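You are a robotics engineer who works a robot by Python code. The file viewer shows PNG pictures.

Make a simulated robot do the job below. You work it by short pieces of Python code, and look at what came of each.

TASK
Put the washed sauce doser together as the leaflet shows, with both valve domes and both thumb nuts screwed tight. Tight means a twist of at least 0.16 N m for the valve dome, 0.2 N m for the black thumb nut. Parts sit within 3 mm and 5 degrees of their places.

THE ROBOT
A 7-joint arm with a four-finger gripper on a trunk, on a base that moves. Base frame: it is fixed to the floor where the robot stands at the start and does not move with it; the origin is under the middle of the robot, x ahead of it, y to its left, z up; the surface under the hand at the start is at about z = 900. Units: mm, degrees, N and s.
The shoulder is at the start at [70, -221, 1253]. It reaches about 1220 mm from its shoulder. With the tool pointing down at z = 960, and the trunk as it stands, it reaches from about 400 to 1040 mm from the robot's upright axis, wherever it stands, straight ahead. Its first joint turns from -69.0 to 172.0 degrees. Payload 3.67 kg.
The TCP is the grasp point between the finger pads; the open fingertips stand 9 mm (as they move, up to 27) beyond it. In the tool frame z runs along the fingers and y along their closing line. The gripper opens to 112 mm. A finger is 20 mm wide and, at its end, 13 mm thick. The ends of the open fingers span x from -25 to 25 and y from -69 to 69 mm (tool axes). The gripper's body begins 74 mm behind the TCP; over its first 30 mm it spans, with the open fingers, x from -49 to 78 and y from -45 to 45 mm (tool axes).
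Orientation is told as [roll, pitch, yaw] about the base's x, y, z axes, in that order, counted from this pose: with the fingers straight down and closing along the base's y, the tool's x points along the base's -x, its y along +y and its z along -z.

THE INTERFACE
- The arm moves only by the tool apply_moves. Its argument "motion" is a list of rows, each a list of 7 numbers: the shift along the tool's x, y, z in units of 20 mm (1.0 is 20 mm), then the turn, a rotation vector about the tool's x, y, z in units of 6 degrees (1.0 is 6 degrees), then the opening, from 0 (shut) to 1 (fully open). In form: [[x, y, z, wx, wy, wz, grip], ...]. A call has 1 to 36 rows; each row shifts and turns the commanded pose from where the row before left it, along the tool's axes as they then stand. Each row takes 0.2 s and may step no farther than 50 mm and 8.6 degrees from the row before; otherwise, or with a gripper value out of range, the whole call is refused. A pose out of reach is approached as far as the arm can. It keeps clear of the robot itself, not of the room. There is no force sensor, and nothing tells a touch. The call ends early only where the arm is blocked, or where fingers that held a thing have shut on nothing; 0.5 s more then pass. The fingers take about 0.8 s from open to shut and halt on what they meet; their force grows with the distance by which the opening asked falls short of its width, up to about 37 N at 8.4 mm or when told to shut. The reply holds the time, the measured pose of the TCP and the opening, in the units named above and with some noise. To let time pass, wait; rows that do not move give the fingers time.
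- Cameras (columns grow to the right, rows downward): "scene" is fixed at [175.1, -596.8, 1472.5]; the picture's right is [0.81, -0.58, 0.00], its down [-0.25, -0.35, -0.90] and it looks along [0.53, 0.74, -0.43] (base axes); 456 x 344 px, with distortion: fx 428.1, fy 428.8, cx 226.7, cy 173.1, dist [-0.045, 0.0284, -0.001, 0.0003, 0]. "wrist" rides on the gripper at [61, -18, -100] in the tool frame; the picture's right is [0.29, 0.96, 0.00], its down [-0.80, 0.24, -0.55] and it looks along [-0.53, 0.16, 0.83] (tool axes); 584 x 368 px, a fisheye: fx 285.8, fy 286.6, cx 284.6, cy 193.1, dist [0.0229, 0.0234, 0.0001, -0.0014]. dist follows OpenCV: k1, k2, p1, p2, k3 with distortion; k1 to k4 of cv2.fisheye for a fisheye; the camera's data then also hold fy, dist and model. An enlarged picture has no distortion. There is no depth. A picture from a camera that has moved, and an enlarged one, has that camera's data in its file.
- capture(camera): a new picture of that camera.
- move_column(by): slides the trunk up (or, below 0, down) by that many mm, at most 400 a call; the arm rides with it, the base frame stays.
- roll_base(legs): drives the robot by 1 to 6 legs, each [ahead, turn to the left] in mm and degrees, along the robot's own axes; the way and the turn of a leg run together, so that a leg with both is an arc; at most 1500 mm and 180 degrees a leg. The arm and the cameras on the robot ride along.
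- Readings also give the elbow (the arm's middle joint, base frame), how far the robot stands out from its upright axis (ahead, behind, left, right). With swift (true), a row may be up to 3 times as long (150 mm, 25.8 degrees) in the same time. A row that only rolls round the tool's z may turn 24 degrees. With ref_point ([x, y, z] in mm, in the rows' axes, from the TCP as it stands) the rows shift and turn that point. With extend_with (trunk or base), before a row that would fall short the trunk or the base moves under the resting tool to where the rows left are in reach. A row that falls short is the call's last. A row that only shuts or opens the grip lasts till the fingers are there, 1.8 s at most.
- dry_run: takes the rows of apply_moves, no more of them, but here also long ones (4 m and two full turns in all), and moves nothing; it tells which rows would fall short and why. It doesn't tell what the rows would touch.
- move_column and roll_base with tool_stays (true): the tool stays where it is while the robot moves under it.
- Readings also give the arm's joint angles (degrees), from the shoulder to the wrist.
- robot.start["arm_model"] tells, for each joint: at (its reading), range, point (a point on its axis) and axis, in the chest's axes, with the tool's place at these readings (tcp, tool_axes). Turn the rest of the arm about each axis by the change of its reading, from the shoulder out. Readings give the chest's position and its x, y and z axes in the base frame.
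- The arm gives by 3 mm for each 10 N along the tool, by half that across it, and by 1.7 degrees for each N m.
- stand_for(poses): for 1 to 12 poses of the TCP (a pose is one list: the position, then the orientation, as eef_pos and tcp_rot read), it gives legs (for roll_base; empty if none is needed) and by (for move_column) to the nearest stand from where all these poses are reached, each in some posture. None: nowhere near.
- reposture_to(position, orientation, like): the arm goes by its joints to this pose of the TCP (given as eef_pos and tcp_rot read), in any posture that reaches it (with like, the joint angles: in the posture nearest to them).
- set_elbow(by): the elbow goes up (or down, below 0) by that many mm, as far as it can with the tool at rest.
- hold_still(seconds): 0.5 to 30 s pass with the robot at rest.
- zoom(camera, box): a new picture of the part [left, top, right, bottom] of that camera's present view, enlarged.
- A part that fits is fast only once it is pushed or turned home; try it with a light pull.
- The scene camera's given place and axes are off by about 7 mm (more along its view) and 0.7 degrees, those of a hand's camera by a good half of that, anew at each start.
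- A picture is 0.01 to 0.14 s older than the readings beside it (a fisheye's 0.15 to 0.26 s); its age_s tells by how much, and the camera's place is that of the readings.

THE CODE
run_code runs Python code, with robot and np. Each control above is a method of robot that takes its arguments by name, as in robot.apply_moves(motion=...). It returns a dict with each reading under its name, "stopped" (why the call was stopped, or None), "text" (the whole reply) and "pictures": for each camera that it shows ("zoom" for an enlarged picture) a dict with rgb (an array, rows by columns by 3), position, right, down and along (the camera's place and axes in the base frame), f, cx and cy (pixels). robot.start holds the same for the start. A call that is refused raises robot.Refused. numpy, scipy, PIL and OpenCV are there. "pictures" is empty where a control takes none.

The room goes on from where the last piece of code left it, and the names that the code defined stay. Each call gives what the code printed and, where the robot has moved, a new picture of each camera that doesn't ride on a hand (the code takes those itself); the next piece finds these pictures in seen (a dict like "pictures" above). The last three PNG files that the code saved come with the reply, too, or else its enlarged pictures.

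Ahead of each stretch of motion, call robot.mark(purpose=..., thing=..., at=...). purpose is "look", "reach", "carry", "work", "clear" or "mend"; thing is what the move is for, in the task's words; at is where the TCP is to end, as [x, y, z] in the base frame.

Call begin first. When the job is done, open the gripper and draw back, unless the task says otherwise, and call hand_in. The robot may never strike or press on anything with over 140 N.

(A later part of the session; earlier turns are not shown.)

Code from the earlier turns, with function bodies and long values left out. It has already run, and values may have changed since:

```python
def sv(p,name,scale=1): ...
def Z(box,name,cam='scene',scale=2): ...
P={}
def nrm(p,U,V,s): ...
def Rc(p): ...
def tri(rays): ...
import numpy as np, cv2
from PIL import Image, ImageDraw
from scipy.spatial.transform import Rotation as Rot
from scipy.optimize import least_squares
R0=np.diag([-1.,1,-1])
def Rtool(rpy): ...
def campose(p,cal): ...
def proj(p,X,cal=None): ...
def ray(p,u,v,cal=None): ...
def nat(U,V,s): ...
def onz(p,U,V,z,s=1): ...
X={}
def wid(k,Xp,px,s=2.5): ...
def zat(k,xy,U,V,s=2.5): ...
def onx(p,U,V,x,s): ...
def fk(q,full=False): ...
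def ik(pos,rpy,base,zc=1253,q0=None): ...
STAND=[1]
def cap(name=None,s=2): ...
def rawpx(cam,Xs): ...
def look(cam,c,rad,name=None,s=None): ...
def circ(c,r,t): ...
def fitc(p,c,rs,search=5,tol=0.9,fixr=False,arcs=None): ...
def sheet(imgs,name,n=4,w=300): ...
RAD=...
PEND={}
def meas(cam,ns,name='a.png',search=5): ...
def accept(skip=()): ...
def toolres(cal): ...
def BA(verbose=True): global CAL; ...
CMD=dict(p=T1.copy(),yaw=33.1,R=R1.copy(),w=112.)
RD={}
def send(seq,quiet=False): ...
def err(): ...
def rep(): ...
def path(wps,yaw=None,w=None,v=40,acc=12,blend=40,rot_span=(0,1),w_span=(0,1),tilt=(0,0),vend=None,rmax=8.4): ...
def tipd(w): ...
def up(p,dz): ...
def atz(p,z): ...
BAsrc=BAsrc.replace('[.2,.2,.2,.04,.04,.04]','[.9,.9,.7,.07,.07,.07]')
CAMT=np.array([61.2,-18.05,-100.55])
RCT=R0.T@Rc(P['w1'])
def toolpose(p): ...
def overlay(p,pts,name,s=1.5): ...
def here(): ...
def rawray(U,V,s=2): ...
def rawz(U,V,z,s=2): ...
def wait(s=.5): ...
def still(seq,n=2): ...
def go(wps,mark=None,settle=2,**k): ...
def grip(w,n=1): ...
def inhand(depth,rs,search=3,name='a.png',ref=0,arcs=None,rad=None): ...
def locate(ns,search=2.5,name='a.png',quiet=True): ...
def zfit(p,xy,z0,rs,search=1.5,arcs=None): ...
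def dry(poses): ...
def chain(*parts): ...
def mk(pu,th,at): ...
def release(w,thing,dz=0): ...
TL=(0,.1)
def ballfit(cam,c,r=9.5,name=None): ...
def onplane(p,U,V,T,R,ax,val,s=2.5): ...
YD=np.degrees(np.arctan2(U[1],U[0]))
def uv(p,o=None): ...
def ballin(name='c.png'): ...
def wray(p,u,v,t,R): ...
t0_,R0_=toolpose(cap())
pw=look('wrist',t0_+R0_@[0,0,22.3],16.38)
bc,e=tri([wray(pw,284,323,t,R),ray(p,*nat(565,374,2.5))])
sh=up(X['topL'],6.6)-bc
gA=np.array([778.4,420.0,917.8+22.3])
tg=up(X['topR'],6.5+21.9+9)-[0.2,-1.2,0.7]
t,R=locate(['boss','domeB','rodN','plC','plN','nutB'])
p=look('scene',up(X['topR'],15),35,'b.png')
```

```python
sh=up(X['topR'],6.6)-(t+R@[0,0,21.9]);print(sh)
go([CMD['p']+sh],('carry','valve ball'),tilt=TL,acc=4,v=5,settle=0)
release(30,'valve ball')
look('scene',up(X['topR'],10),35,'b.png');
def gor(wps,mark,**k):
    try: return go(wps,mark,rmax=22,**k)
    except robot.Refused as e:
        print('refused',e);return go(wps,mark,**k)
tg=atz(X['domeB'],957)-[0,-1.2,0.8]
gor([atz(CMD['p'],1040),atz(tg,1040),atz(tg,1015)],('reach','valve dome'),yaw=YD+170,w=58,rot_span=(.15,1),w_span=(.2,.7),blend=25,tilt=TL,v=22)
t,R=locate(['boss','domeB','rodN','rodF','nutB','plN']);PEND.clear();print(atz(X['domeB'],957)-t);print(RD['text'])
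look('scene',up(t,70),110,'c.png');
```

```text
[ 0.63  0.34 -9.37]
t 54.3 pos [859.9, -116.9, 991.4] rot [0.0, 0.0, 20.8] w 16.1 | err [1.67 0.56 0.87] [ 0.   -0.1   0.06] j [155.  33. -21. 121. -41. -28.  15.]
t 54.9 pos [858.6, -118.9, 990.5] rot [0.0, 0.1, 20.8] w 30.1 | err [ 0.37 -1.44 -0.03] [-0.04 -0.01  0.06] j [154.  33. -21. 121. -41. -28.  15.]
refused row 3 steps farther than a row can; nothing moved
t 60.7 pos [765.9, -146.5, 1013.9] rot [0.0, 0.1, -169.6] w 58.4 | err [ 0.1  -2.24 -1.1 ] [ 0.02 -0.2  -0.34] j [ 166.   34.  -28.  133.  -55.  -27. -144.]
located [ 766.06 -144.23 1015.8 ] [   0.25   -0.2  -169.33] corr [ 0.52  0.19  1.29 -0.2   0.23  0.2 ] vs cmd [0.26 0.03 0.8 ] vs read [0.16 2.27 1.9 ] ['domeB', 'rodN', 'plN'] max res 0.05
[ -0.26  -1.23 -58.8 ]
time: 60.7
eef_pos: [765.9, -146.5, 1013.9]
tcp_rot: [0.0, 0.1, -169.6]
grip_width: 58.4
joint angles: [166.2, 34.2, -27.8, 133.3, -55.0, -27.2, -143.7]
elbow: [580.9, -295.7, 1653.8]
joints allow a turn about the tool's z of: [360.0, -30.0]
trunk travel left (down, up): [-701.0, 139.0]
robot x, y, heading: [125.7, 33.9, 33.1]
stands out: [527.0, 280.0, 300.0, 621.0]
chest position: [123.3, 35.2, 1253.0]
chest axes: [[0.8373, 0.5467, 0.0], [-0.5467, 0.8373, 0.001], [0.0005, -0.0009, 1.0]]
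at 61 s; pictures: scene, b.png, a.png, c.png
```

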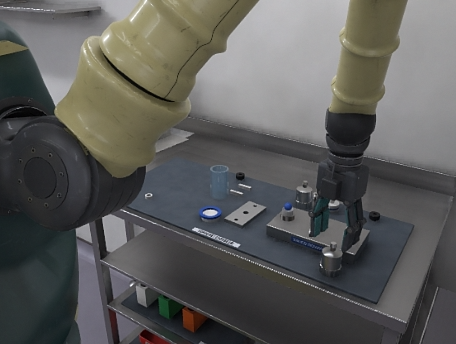

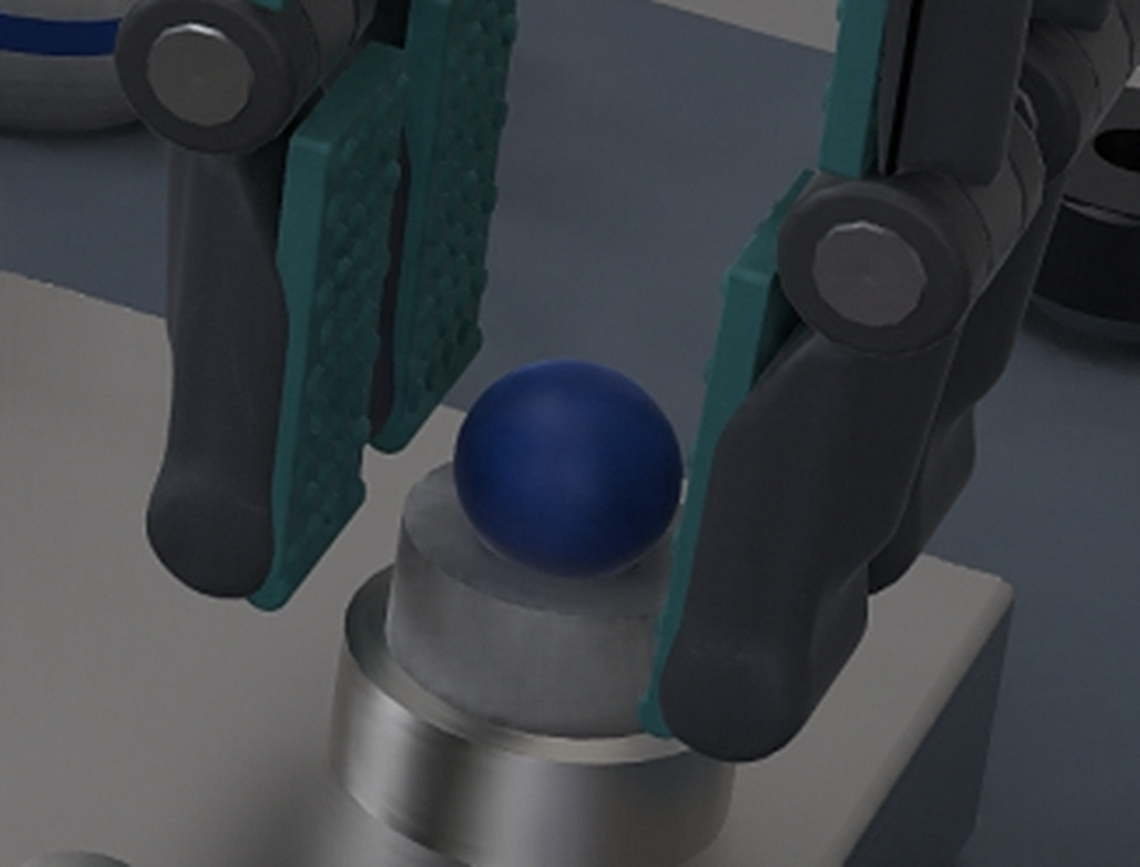

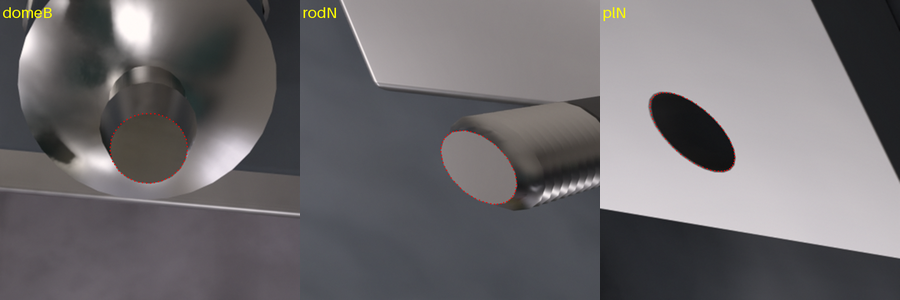

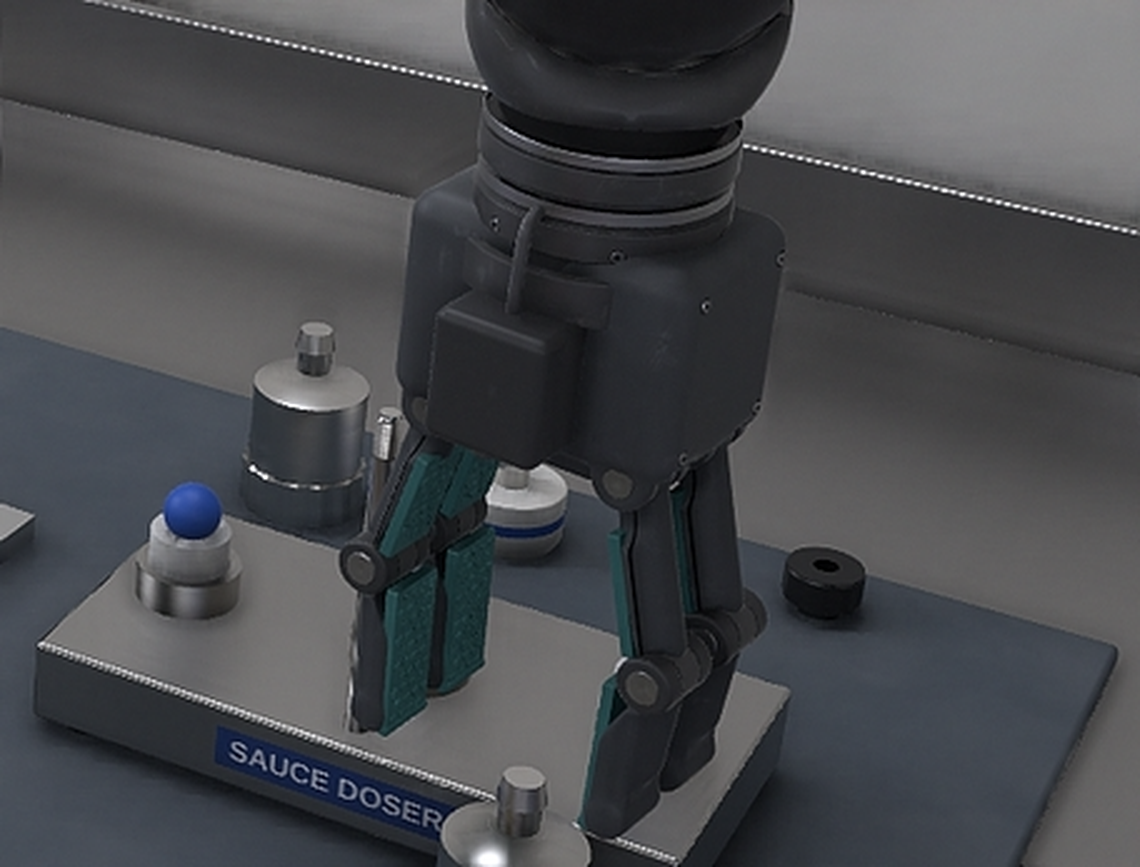

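```python
p=look('scene',up(t,95),55,'c.png');PB=(p,t.copy(),R.copy())
sh=atz(X['domeB'],957)-t
go([CMD['p']+[sh[0],sh[1],-15],CMD['p']+sh],('reach','valve dome'),tilt=TL,acc=8,v=20,blend=3,settle=0)
grip(31,1)
h=inhand(-21,[5.5],name='a.png');look('scene',up(X['domeB'],-30),50,'b.png');
```

```text
t 62.3 pos [765.3, -147.3, 956.1] rot [0.0, 0.1, -169.6] w 58.4 | err [-0.25 -1.81 -0.1 ] [ 0.02 -0.2  -0.34] j [ 156.   34.  -28.  133.  -59.  -18. -139.]
t 63.3 pos [765.5, -146.8, 955.9] rot [0.0, 0.0, -169.6] w 38.7 | err [-0.05 -1.31 -0.3 ] [-0.   -0.1  -0.34] j [ 156.   34.  -27.  133.  -59.  -18. -139.]
in hand: at given depth [ -0.84   0.38 -21.  ] r [5.55] inl 0.59 | by size [ -0.2    0.18 -21.79]
at 63 s; pictures: scene, c.png, a.png, b.png
```

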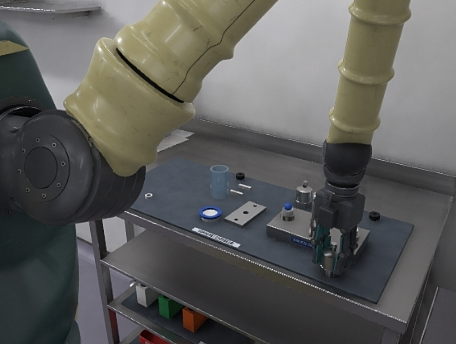

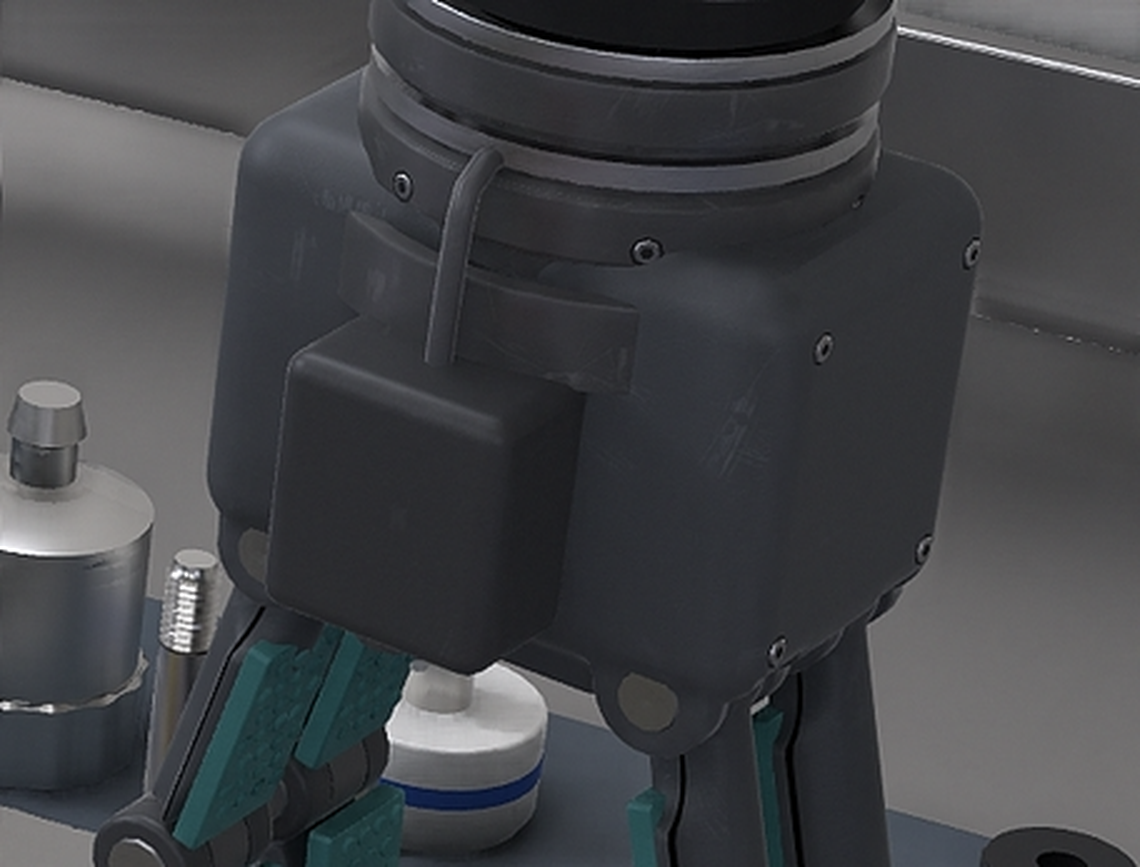

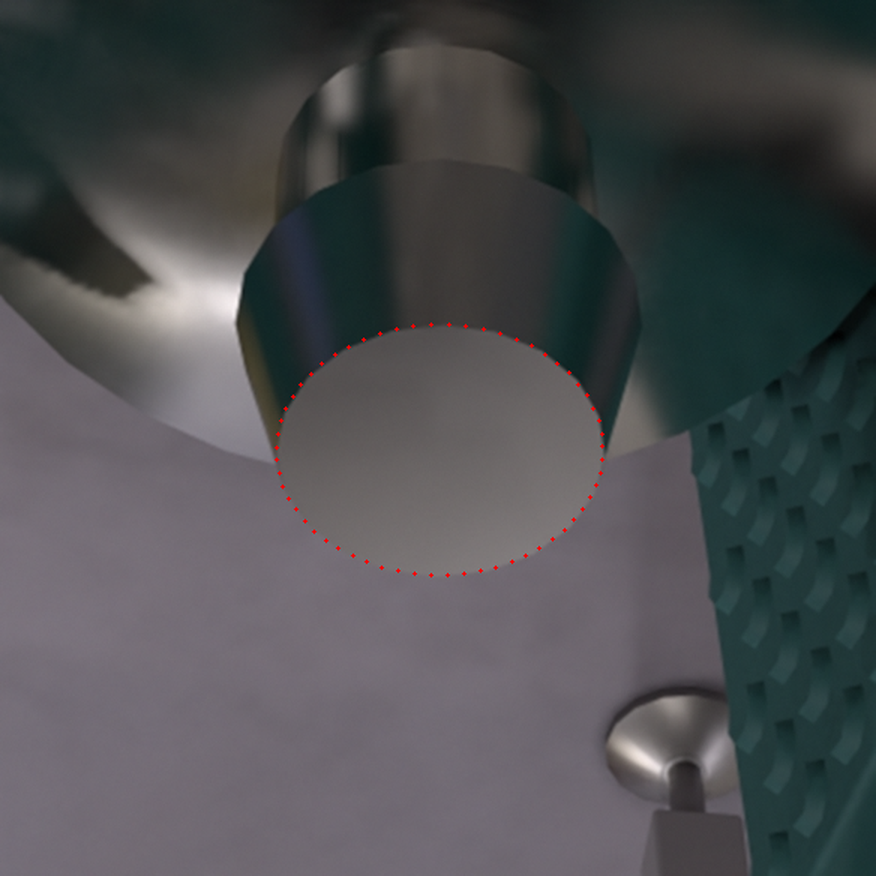

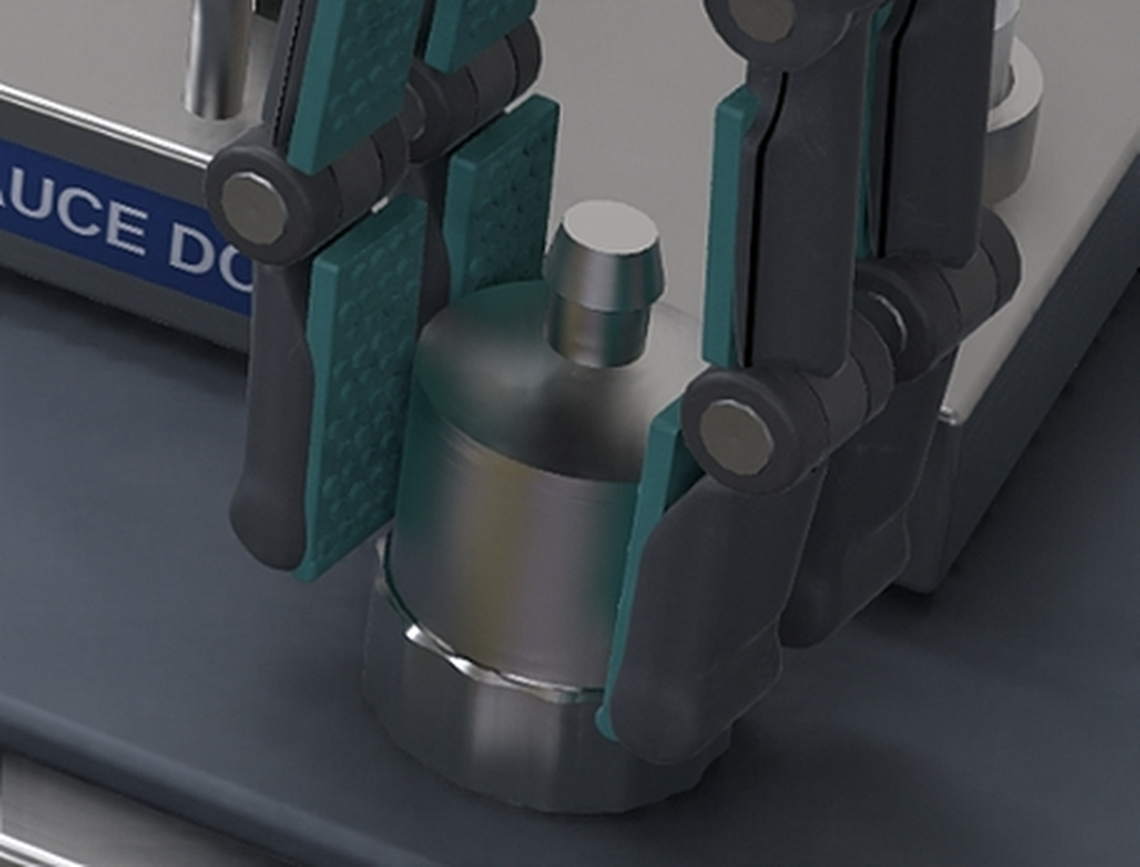

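```python
p_,t_,R_=PB
for uv_ in [(272,606),(470,677),(300,352),(505,420)]: print('back box',onplane(p_,*uv_,t_,R_,0,-48.5))
for uv_ in [(823,348),(972,254)]: print('screw',onplane(p_,*uv_,t_,R_,1,42))
print('pivot',onplane(p_,648,702,t_,R_,0,-27.5))
def dryseq(seq):
    rows=[];p,R=CMD['p'],CMD['R']
    for q,Rn,w,y in seq[:36]:
        rows.append([*map(float,R.T@(q-p)/20),*map(float,np.degrees(Rot.from_matrix(R.T@Rn).as_rotvec())/6),float(w/112)]);p,R=q,Rn
    return robot.dry_run(motion=rows)['text']
tg=atz(X['sockR'],968+48.4)-[0.2,0,0.8]
wp=[atz(CMD['p'],1052),atz(tg,1052),tg];kw=dict(blend=30,tilt=TL,v=25,vend=6,acc=9,yaw=YD+180,rot_span=(.4,.9))
d=dryseq(path(wp,**kw));print(d);assert 'every row' in d
go(wp,('carry','valve dome'),**kw)
t,R=locate(['boss','rodN','rodF','plC','plN','plF','gasket']);h=inhand(-21.7,[5.5],name='c.png');print(X['sockR']-(t+R@[0,0,48.4]))
p=look('scene',up(X['sockR'],20),40,'b.png');
```

```text
back box [-48.5  -12.74 -82.68]
back box [-48.5   15.77 -83.35]
back box [ -48.5   -12.76 -118.54]
back box [ -48.5    16.08 -119.1 ]
screw [ -20.28   42.   -127.8 ]
screw [  18.08   42.   -127.62]
pivot [-27.5   29.44 -76.72]
every row is in reach
t 66.2 pos [858.8, -120.4, 1016.0] rot [0.0, 0.0, -159.5] w 38.7 | err [ 0.71 -1.06  0.4 ] [-0.   -0.1  -0.24] j [ 161.   39.  -19.  121.  -52.  -36. -157.]
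located [ 859.3  -121.01 1015.79] [  -0.06   -0.21 -159.4 ] corr [ 2.48 -0.86 -0.15  0.02  0.24  0.15] vs cmd [ 1.2  -1.67  0.19] vs read [ 0.5  -0.61 -0.21] ['boss', 'plC', 'plN', 'plF'] max res 0.11
in hand: at given depth [ -0.24   0.21 -21.7 ] r [5.5] inl 0.80 | by size [ -0.21   0.2  -21.74]
[ -0.82   1.69 -16.28]
at 66 s; pictures: scene, a.png, c.png, b.png
```

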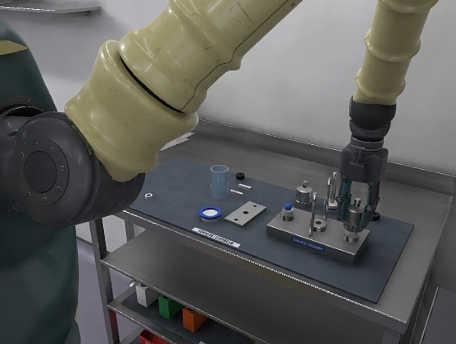

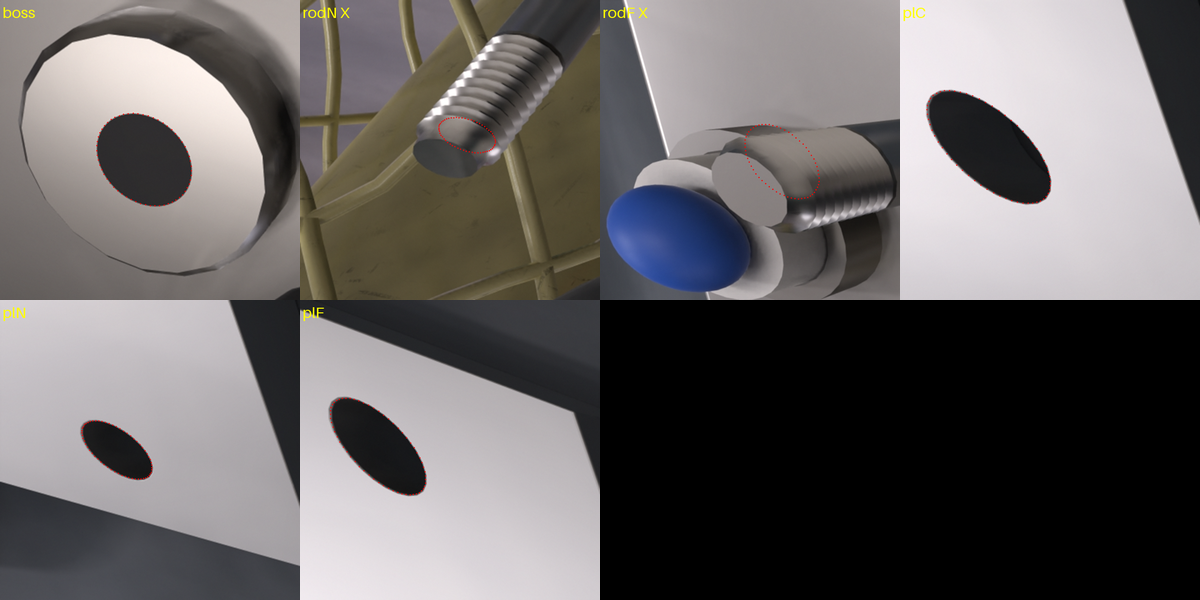

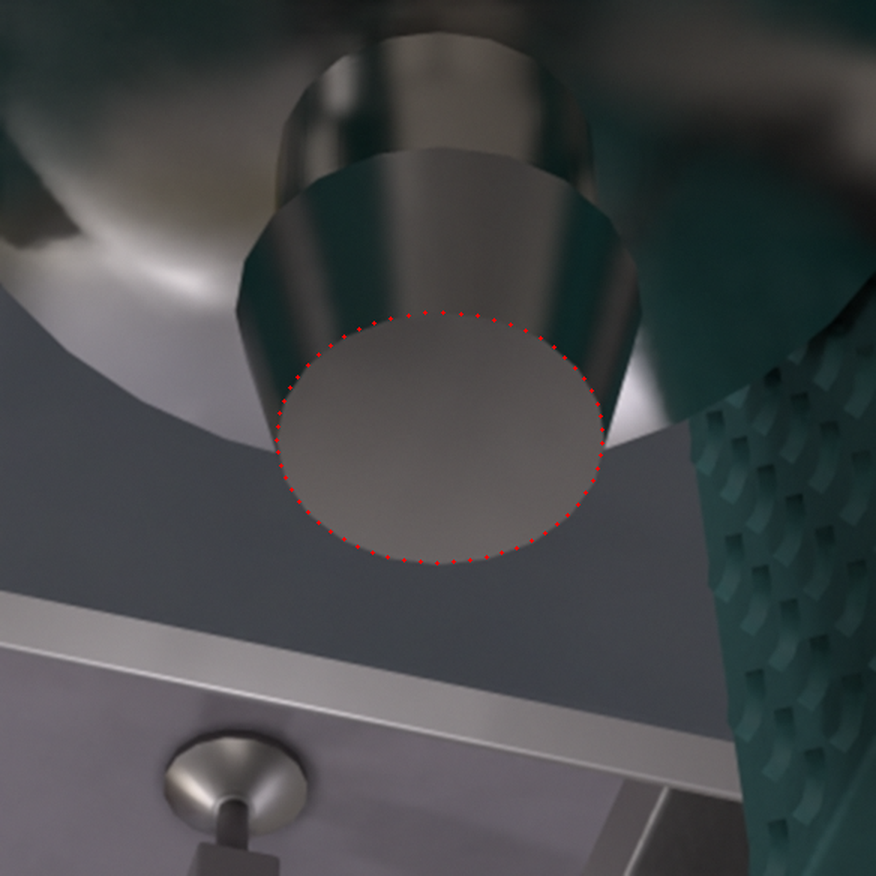

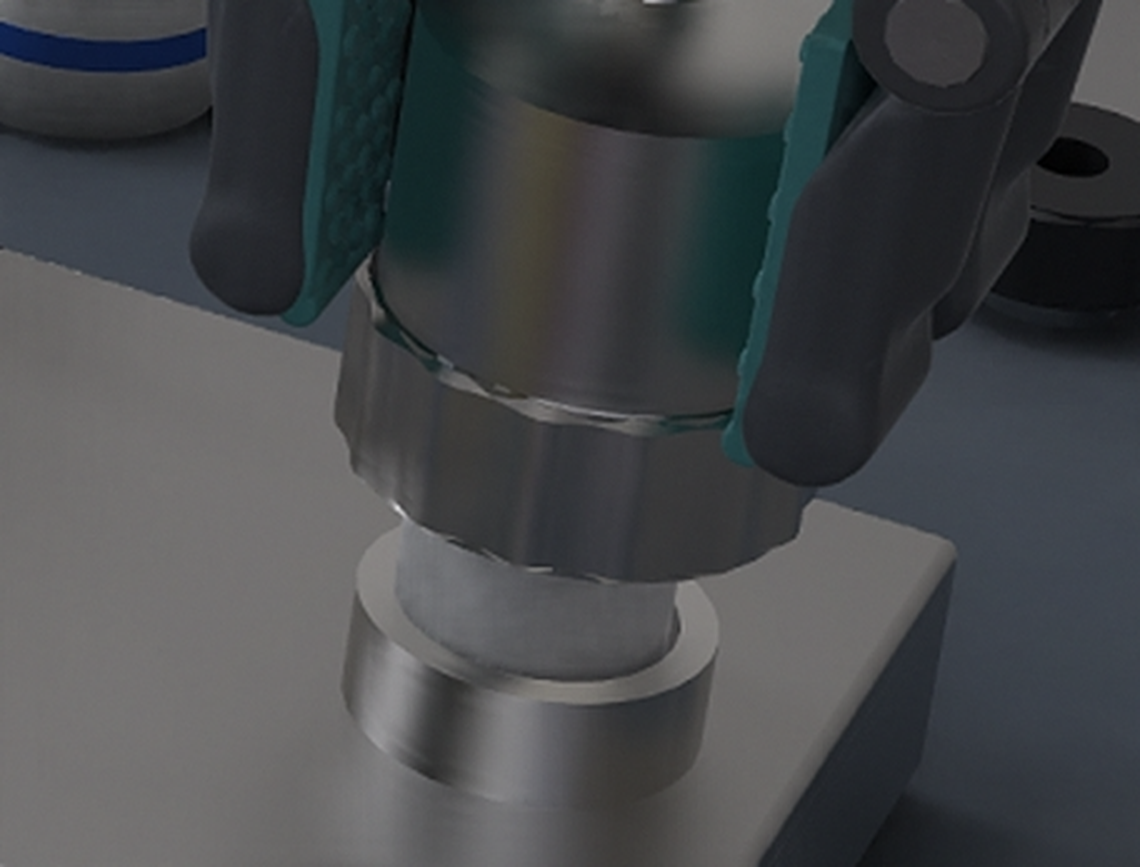

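```python
src4=r'''
def repose(p,t,R):
    q=dict(p);M=R@RCT;q['position']=t+R@CAMT;q['right'],q['down'],q['along']=M.T;return q
def locate(ns,search=4,name='a.png'):
    PEND.clear();pics={}
    for n in ns:
        try: pics[n]=look('wrist',X[n],RAD[n][0]+search+3)
        except Exception: continue
    t,R=toolpose(cap());t2,R2=t,R
    for srch in (search,1.2):
        imgs=[];obs=[];PEND.clear()
        for n,p in pics.items():
            q=repose(p,t2,R2)
            try: f=fitc(q,X[n],RAD[n],srch,tol=.6)
            except Exception: continue
            ok=f['inl']>.6 and f['rms']<.07 and abs(f['r']-RAD[n]).max()<.35
            ImageDraw.Draw(f['img']).text((5,5),n+('' if ok else ' X'),fill=(255,255,0),font_size=30);imgs.append(f['img'])
            if ok: k=f"w{STAND[0]}_{n}";P[k]=p;u_=tuple(proj(q,f['c'])[0]);PEND[(k,n)]=u_;obs.append((n,ray(p,*u_)))
        def res(x):
            dR=Rot.from_rotvec(np.radians(x[3:])).as_matrix()
            return np.concatenate([np.cross(X[n]-(t+x[:3]+dR@(o-t)),dR@d)/.1 for n,(o,d) in obs]+[x[:3]/1.5,x[3:]/.15])
        s=least_squares(res,np.zeros(6),loss='soft_l1');dR=Rot.from_rotvec(np.radians(s.x[3:])).as_matrix()
        t2,R2=t+s.x[:3],dR@R
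    if name and imgs: sheet(imgs,name)
    print('located',t2,Rot.from_matrix(R2@R0).as_euler('xyz',degrees=True),'corr',s.x,'vs cmd',t2-CMD['p'],np.degrees(Rot.from_matrix(R2@CMD['R'].T).as_rotvec()),'vs read',t2-RD['eef_pos'],[n for n,_ in obs],'max res %.2f'%(np.abs(s.fun[:-6]).max()*.1 if obs else 0))
    return t2,R2
'''
exec(src4)
BAsrc=BAsrc.replace('[.9,.9,.7,.07,.07,.07]','[1.,1.,.9,.1,.1,.1]');exec(BAsrc)
t,R=locate(['boss','rodN','rodF','plC','plN','plF','gasket']);accept()
# the held seat marks the tool axis
ST=BA(['sockR','boss','sockL','rodN','rodF','domeA','gasket','tube','piston']);print(ST)
t,R=locate(['boss','rodN','rodF','plC','plN','plF','gasket']);PEND.clear();h=inhand(-21.7,[5.5],name='c.png');print(X['sockR']-(t+R@[0,0,48.4]))
print(RD['text'])
```

```text
located [ 859.53 -120.56 1015.52] [  -0.04   -0.51 -159.4 ] corr [ 2.71 -0.4  -0.42 -0.11  0.52  0.14] vs cmd [ 1.43 -1.22 -0.08] [-0.14  0.39 -0.14] vs read [ 0.73 -0.16 -0.48] ['boss', 'rodN', 'rodF', 'plC', 'plN', 'plF'] max res 0.23
  big ('s1', 'seatA') [-0.44 -0.11]
  big ('s4', 'rodN') [-0.59  0.06]
  big ('w1_seatA', 'seatA') [0.05 0.59]
  big ('w7_plC', 'plC') [0.04 0.4 ]
cal [-1.29  2.17 -1.97 -0.21  0.19 -0.31 -0.43 -3.59 -9.3  -0.39 -0.53  0.35] 
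sd [1.54 0.97 1.53 0.05 0.08 0.05 0.25 0.24 0.41 0.07 0.07 0.08] cost 70.26108301466445 171
boss [829.85 -46.5  952.77] [0.54 0.46 0.67]
domeA [917.4   86.19 978.57] [0.62 0.54 0.65]
gasket [681.87 176.88 923.77] [0.54 0.64 0.72]
piston [ 959.28   25.57 1016.61] [0.66 0.54 0.64]
rodF [ 869.16  -31.28 1048.36] [0.57 0.46 0.58]
rodN [ 790.48  -61.04 1048.25] [0.52 0.46 0.58]
sockL [801.78  25.85 951.62] [0.52 0.48 0.68]
sockR [ 857.79 -119.16  951.55] [0.61 0.5  0.68]
tube [767.19 259.11 988.76] [0.57 0.7  0.65]
{0: array([-0.47,  0.36,  0.92,  0.01,  0.02, -0.  ]), 1: array([ 0.04,  0.08, -0.03,  0.03, -0.01, -0.05]), 2: array([ 0.06, -1.49, -0.73, -0.08, -0.01,  0.05]), 7: array([-1.28, -0.07,  0.34,  0.17, -0.09, -0.07]), 8: array([ 0.12,  1.27, -0.44, -0.15,  0.09, -0.04]), 14: array([0.02, 0.12, 0.25, 0.  , 0.13, 0.06]), 31: array([ 1.9 , -0.34, -0.21, -0.06,  0.19,  0.06])}
located [ 858.51 -120.68 1016.01] [   0.03   -0.18 -159.47] corr [ 1.7  -0.52  0.07 -0.06  0.19  0.08] vs cmd [ 0.42 -1.34  0.41] [-0.09  0.06 -0.21] vs read [-0.29 -0.28  0.01] ['boss', 'rodN', 'rodF', 'plC', 'plN', 'plF'] max res 0.12
in hand: at given depth [ -0.13   0.28 -21.7 ] r [5.52] inl 0.80 | by size [  0.11   0.21 -21.99]
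[ -0.59   1.6  -16.06]
time: 66.2
eef_pos: [858.8, -120.4, 1016.0]
tcp_rot: [0.0, 0.0, -159.5]
grip_width: 38.7
joint angles: [160.7, 39.4, -19.2, 121.1, -51.6, -35.7, -156.6]
elbow: [623.8, -303.6, 1611.7]
joints allow a turn about the tool's z of: [360.0, -30.0]
trunk travel left (down, up): [-701.0, 139.0]
robot x, y, heading: [125.7, 33.9, 33.1]
stands out: [620.0, 280.0, 300.0, 648.0]
chest position: [122.9, 35.3, 1252.5]
chest axes: [[0.8373, 0.5467, -0.0001], [-0.5467, 0.8373, 0.0005], [0.0003, -0.0004, 1.0]]
at 66 s; pictures: a.png, c.png
```

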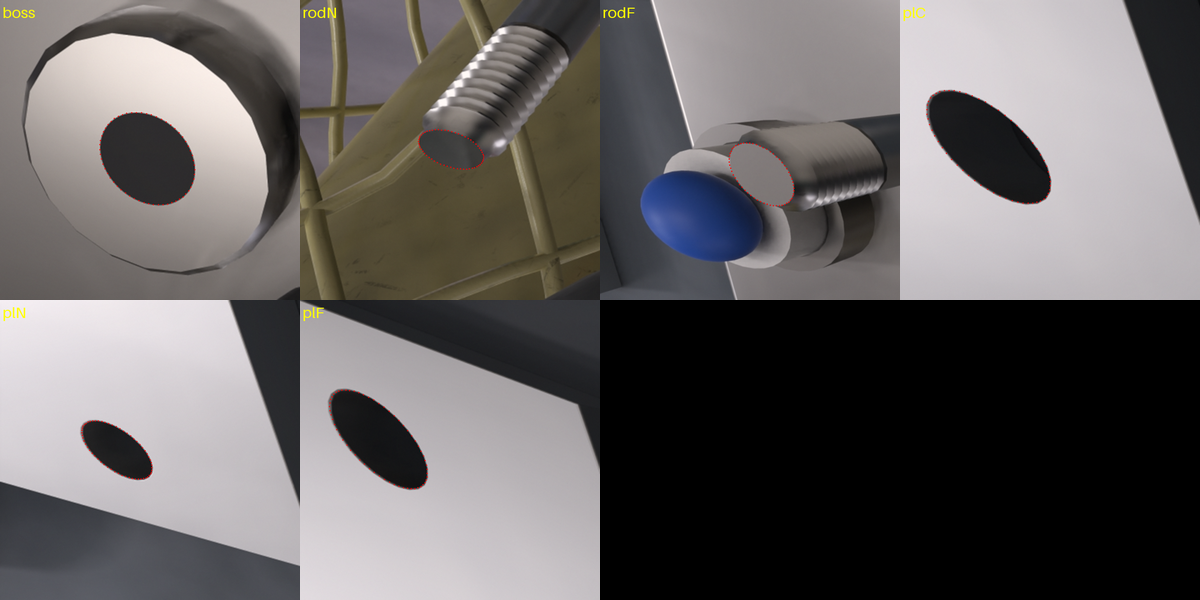

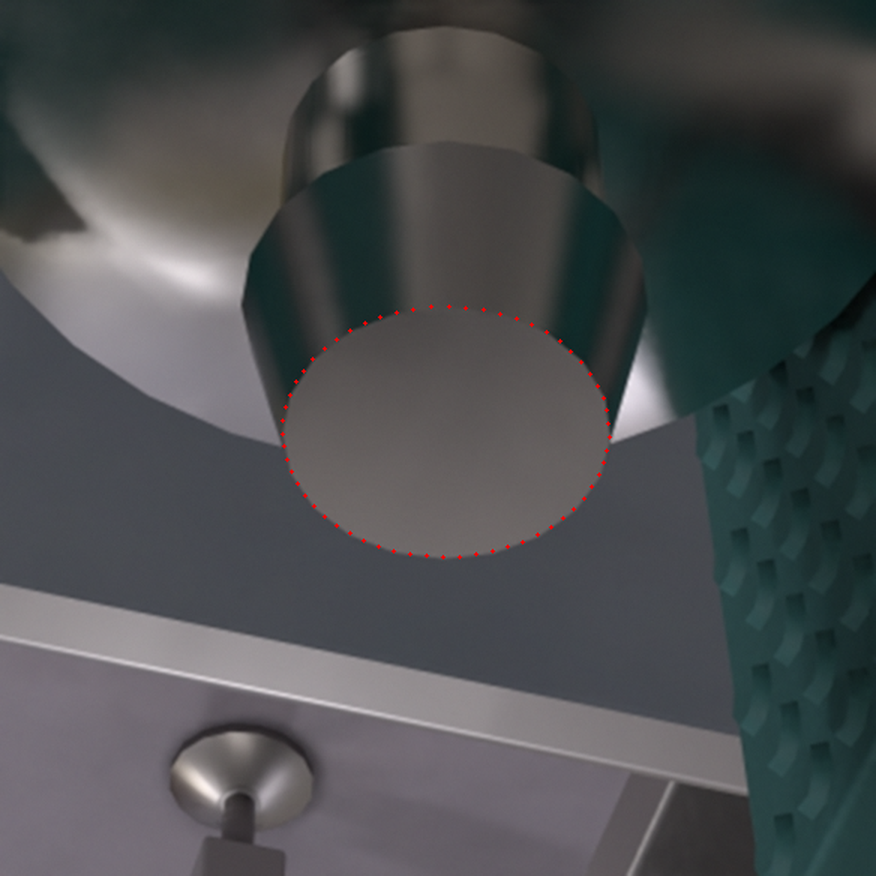

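```python
LM=['boss','rodN','rodF','plC','plN','plF','nutB','domeA','piston']
a=CMD['p']+[-.6,1.6,-3]
go([a,up(a,-19)],('carry','valve dome'),tilt=TL,acc=3,v=4,blend=1)
t,R=locate(LM);PEND.clear();h=inhand(-21.9,[5.5],name='c.png');print('rim',t+R@[0,0,70+h[2]]-X['sockR'])
p=look('scene',up(X['sockR'],10),40,'b.png');
```

```text
t 68.1 pos [857.2, -118.3, 998.9] rot [0.3, 0.2, -159.5] w 38.7 | err [-0.29 -0.56  5.3 ] [-0.21 -0.39 -0.24] j [ 158.   39.  -19.  121.  -53.  -33. -155.]
located [ 856.9  -118.19  999.32] [   0.37    0.03 -159.46] corr [-1.34 -0.28  0.95 -0.12  0.1   0.04] vs cmd [-0.59 -0.45  5.72] [-0.33 -0.25 -0.2 ] vs read [-0.3   0.11  0.42] ['boss', 'rodN', 'rodF', 'plN'] max res 0.11
in hand: at given depth [ -0.01   0.21 -21.9 ] r [5.5] inl 0.88 | by size [  0.     0.2  -21.91]
rim [-0.75  0.69 -0.32]
at 68 s; pictures: scene, a.png, c.png, b.png
```

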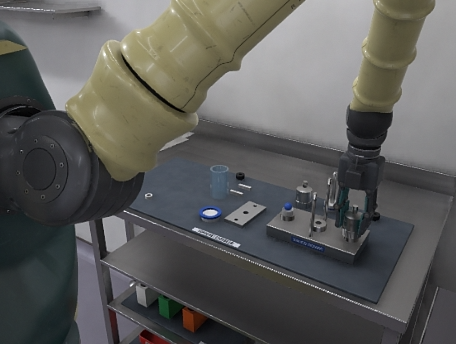

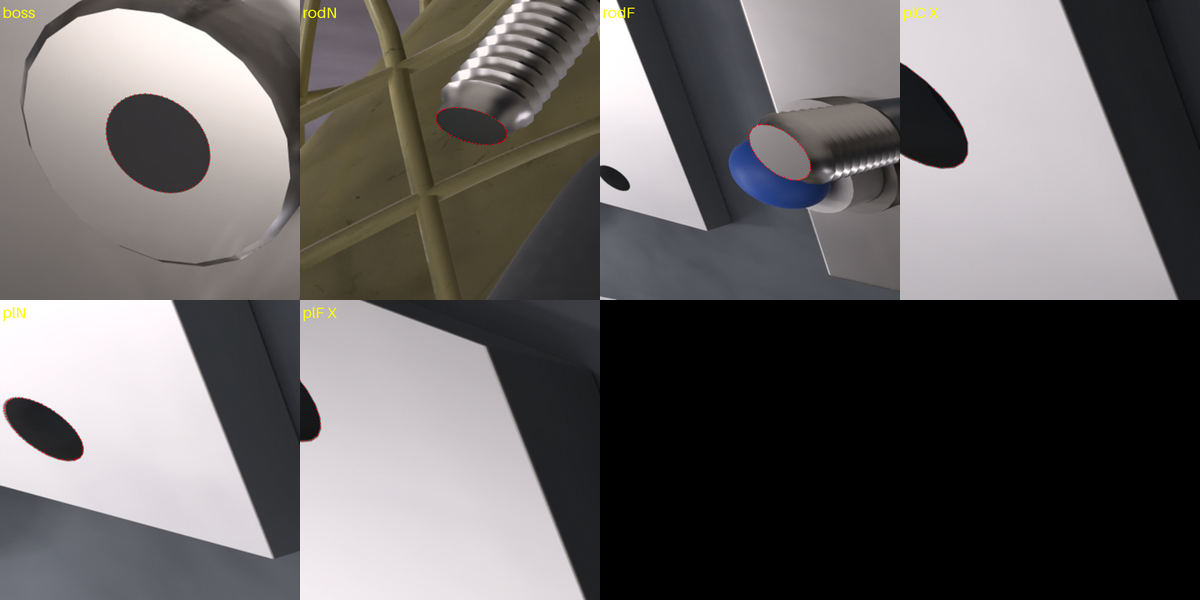

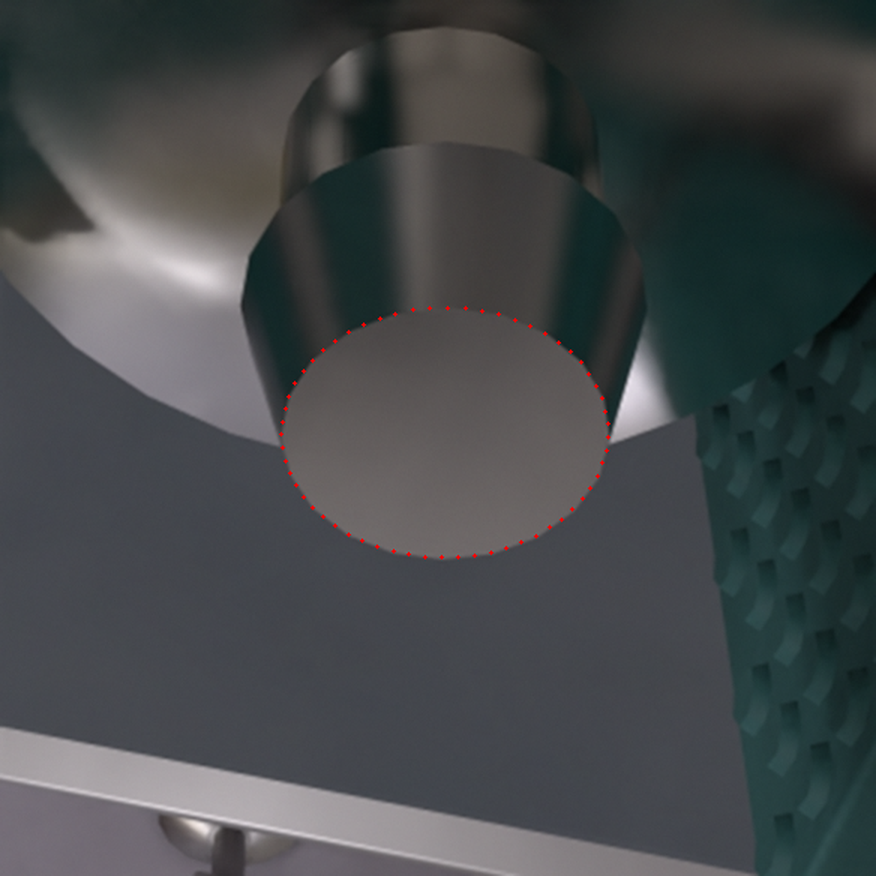

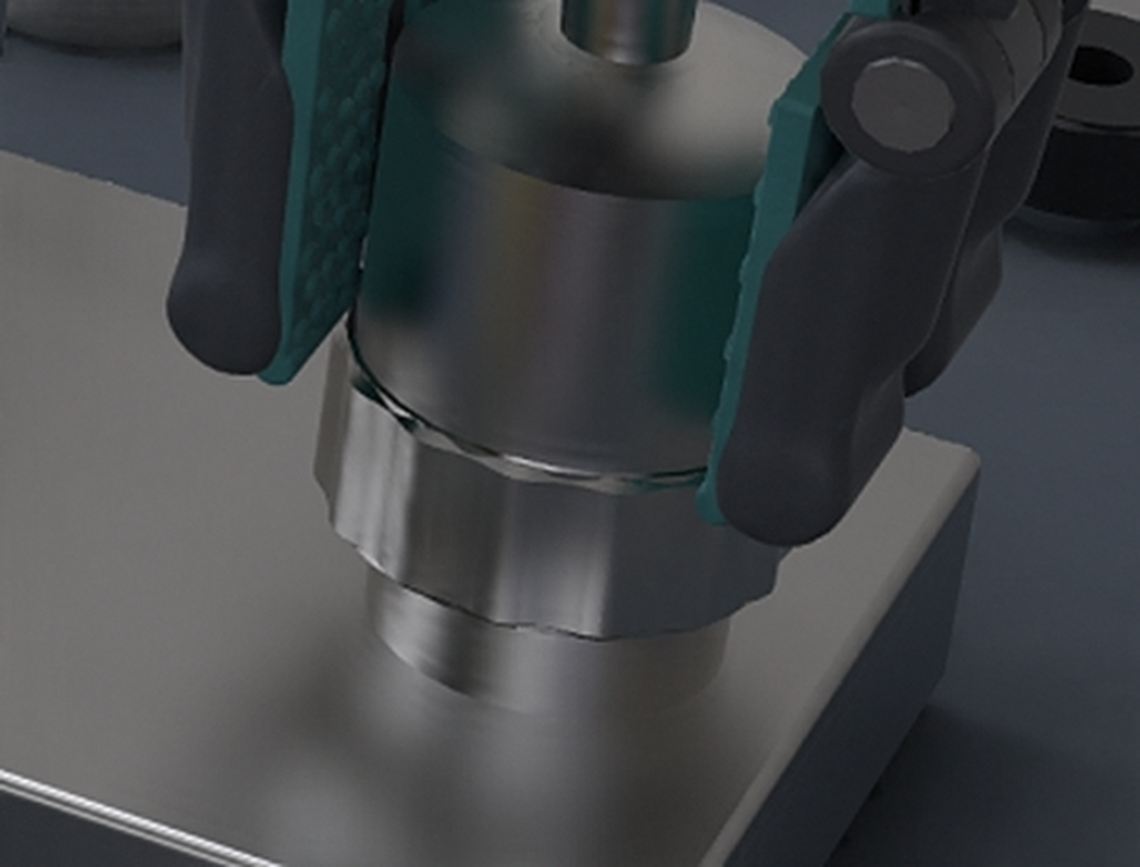

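```python
a=CMD['p']+[.3,-.3,5.3];b=a+[.45,-.4,0];c=up(b,-4.5)
mk('carry','valve dome',c)
send(still([(q,CMD['R'],CMD['w'],CMD['yaw']) for q in [a,b,b,up(b,-1.5),up(b,-3),c]]))
t,R=locate(LM,name=None);PEND.clear();print('rim',t+R@[0,0,70+h[2]]-X['sockR'])
p=look('scene',up(X['sockR'],10),40,'b.png');
```

```text
t 69.8 pos [858.9, -119.5, 994.0] rot [-0.1, -0.1, -159.5] w 38.7 | err [ 0.66 -1.06 -0.4 ] [ 0.06  0.03 -0.24] j [ 158.   40.  -19.  121.  -53.  -34. -156.]
located [ 857.68 -118.91  995.4 ] [   0.03   -0.26 -159.44] corr [ 1.23  0.41  0.58 -0.13  0.04  0.05] vs cmd [-0.57 -0.47  1.  ] [-0.12  0.14 -0.18] vs read [-1.22  0.59  1.4 ] ['boss', 'rodN', 'rodF', 'plN'] max res 0.09
rim [-0.31  0.15 -4.24]
at 70 s; pictures: scene, b.png
```

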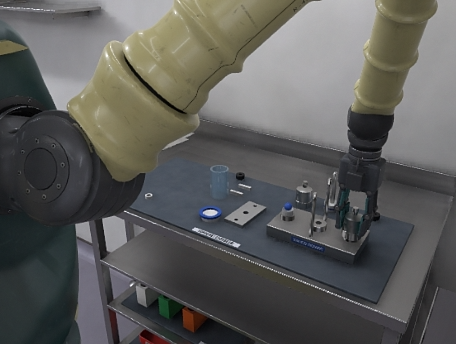

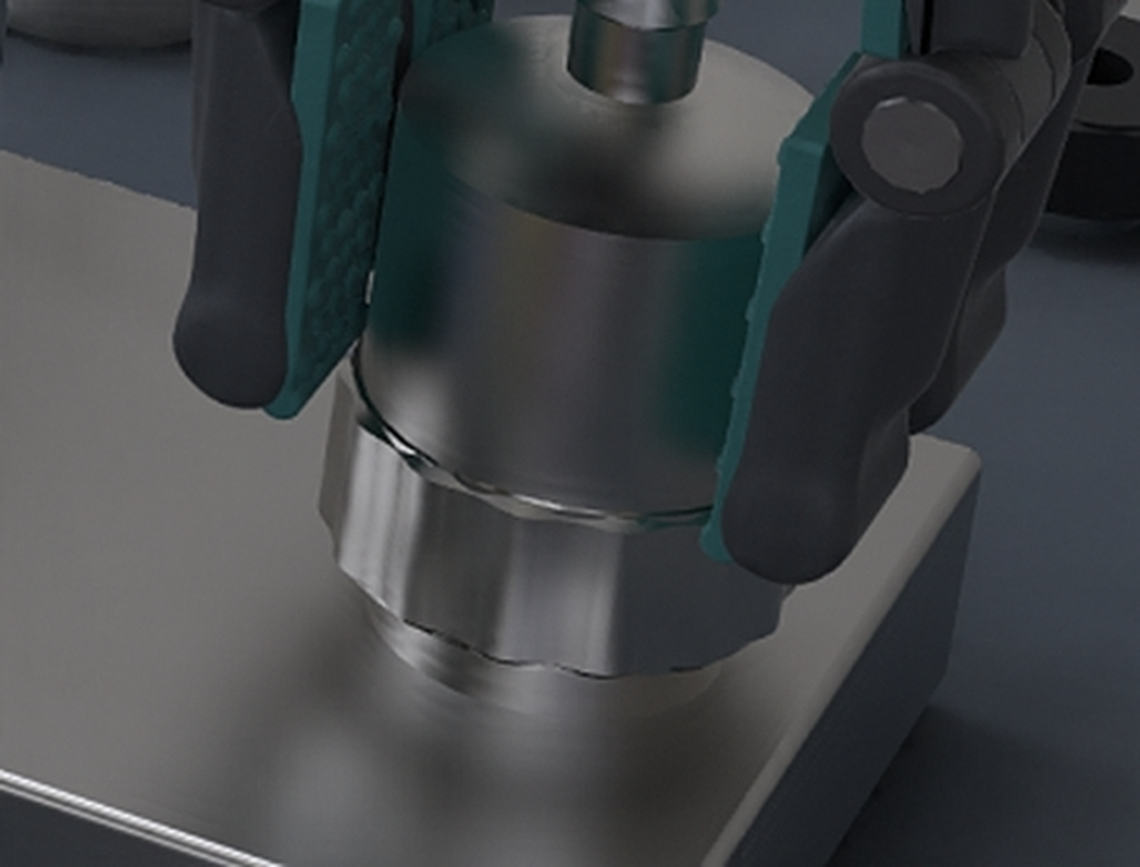

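```python
go([up(CMD['p'],-6)],('carry','valve dome'),tilt=TL,acc=3,v=2)
t,R=locate(LM,name=None);PEND.clear();print('rim',t+R@[0,0,70+h[2]]-X['sockR'])
p=look('scene',up(X['sockR'],10),40,'b.png');
```

```text
t 70.9 pos [858.9, -119.4, 994.0] rot [-0.1, -0.1, -159.5] w 38.7 | err [ 0.66 -0.96  5.6 ] [ 0.06  0.03 -0.24] j [ 158.   40.  -19.  121.  -53.  -34. -156.]
located [ 857.67 -118.92  995.37] [   0.03   -0.25 -159.43] corr [ 1.18  0.32  0.57 -0.13  0.04  0.05] vs cmd [-0.58 -0.48  6.97] [-0.12  0.12 -0.17] vs read [-1.23  0.48  1.37] ['boss', 'rodN', 'rodF', 'plN'] max res 0.09
rim [-0.31  0.14 -4.26]
at 71 s; pictures: scene, b.png
```

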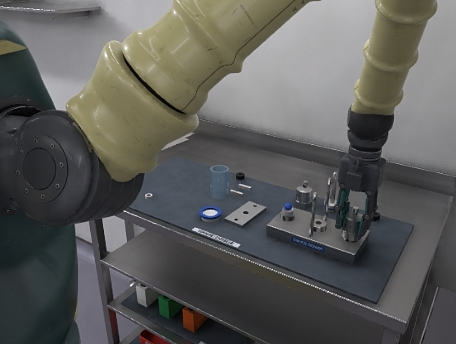

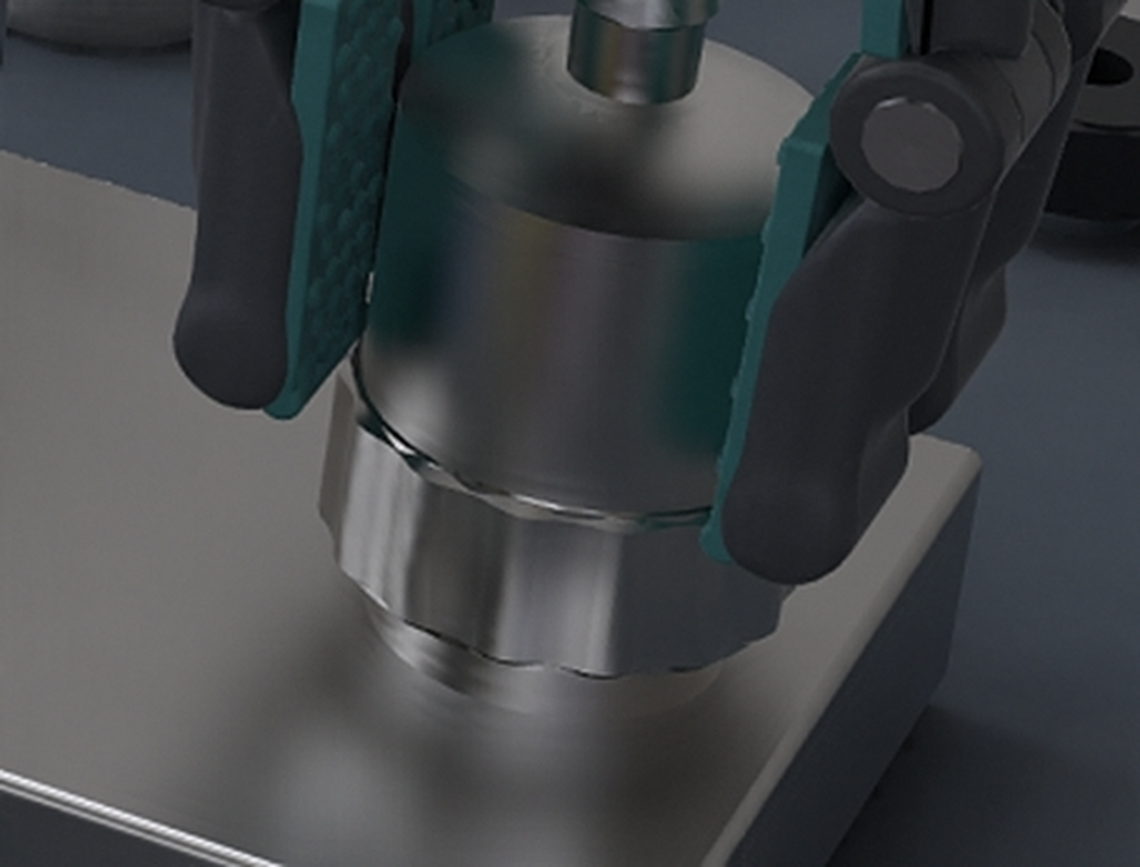

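```python
def Rcmd(y,tilt=None): return Rot.from_rotvec(np.radians([*(tilt or TL),0])).as_matrix()@Rtool([0,0,y])
def turn(deg,dz=0,w=None,step=16,settle=0,dxy=(0,0),quiet=False):
    """clockwise seen from above for deg>0; shift rides on the first row"""
    w=CMD['w'] if w is None else w;q=CMD['p']+[*dxy,dz];y=CMD['yaw'];s=np.sign(deg);seq=[]
    first=min(8,abs(deg));ys=[y-s*first];n=int(np.ceil((abs(deg)-first)/step))
    ys+=list(np.linspace(ys[0],y-deg,n+1)[1:])
    seq=[(q,Rcmd(a),w,a) for a in ys]
    return send(still(seq,settle),quiet)
mk('work','valve dome',up(t,-4))
turn(90,dz=3,w=35)
turn(90,dz=float(np.clip(err()[0][2]-2.6,-3,1)),settle=1)
t,R=locate(LM,name=None);PEND.clear();h=inhand(-21.9,[5.5],name='c.png');print('rim',t+R@[0,0,70+h[2]]-X['sockR'])
p=look('scene',up(X['sockR'],10),40,'b.png');
```

```text
t 72.8 pos [859.3, -118.2, 993.3] rot [0.1, -0.3, 111.0] w 38.7 | err [1.06 0.24 1.9 ] [0.24 0.1  0.26] j [151.  25. -26. 121. -16. -23. -97.]
t 74.6 pos [860.0, -118.9, 992.0] rot [0.1, 0.3, 20.7] w 38.7 | err [ 1.76 -0.46  1.3 ] [-0.01  0.22 -0.04] j [144.  13. -32. 121.  24. -24. -43.]
located [ 859.7  -118.88  992.52] [ 0.1   0.25 20.69] corr [0. 0. 0. 0. 0. 0.] vs cmd [ 1.46 -0.44  1.82] [ 0.01  0.17 -0.05] vs read [-0.3   0.02  0.52] [] max res 0.00
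in hand: at given depth [ -0.54   0.39 -21.9 ] r [5.51] inl 1.01 | by size [ -0.35   0.33 -22.13]
rim [ 1.69  0.28 -6.9 ]
at 75 s; pictures: scene, c.png, b.png
```

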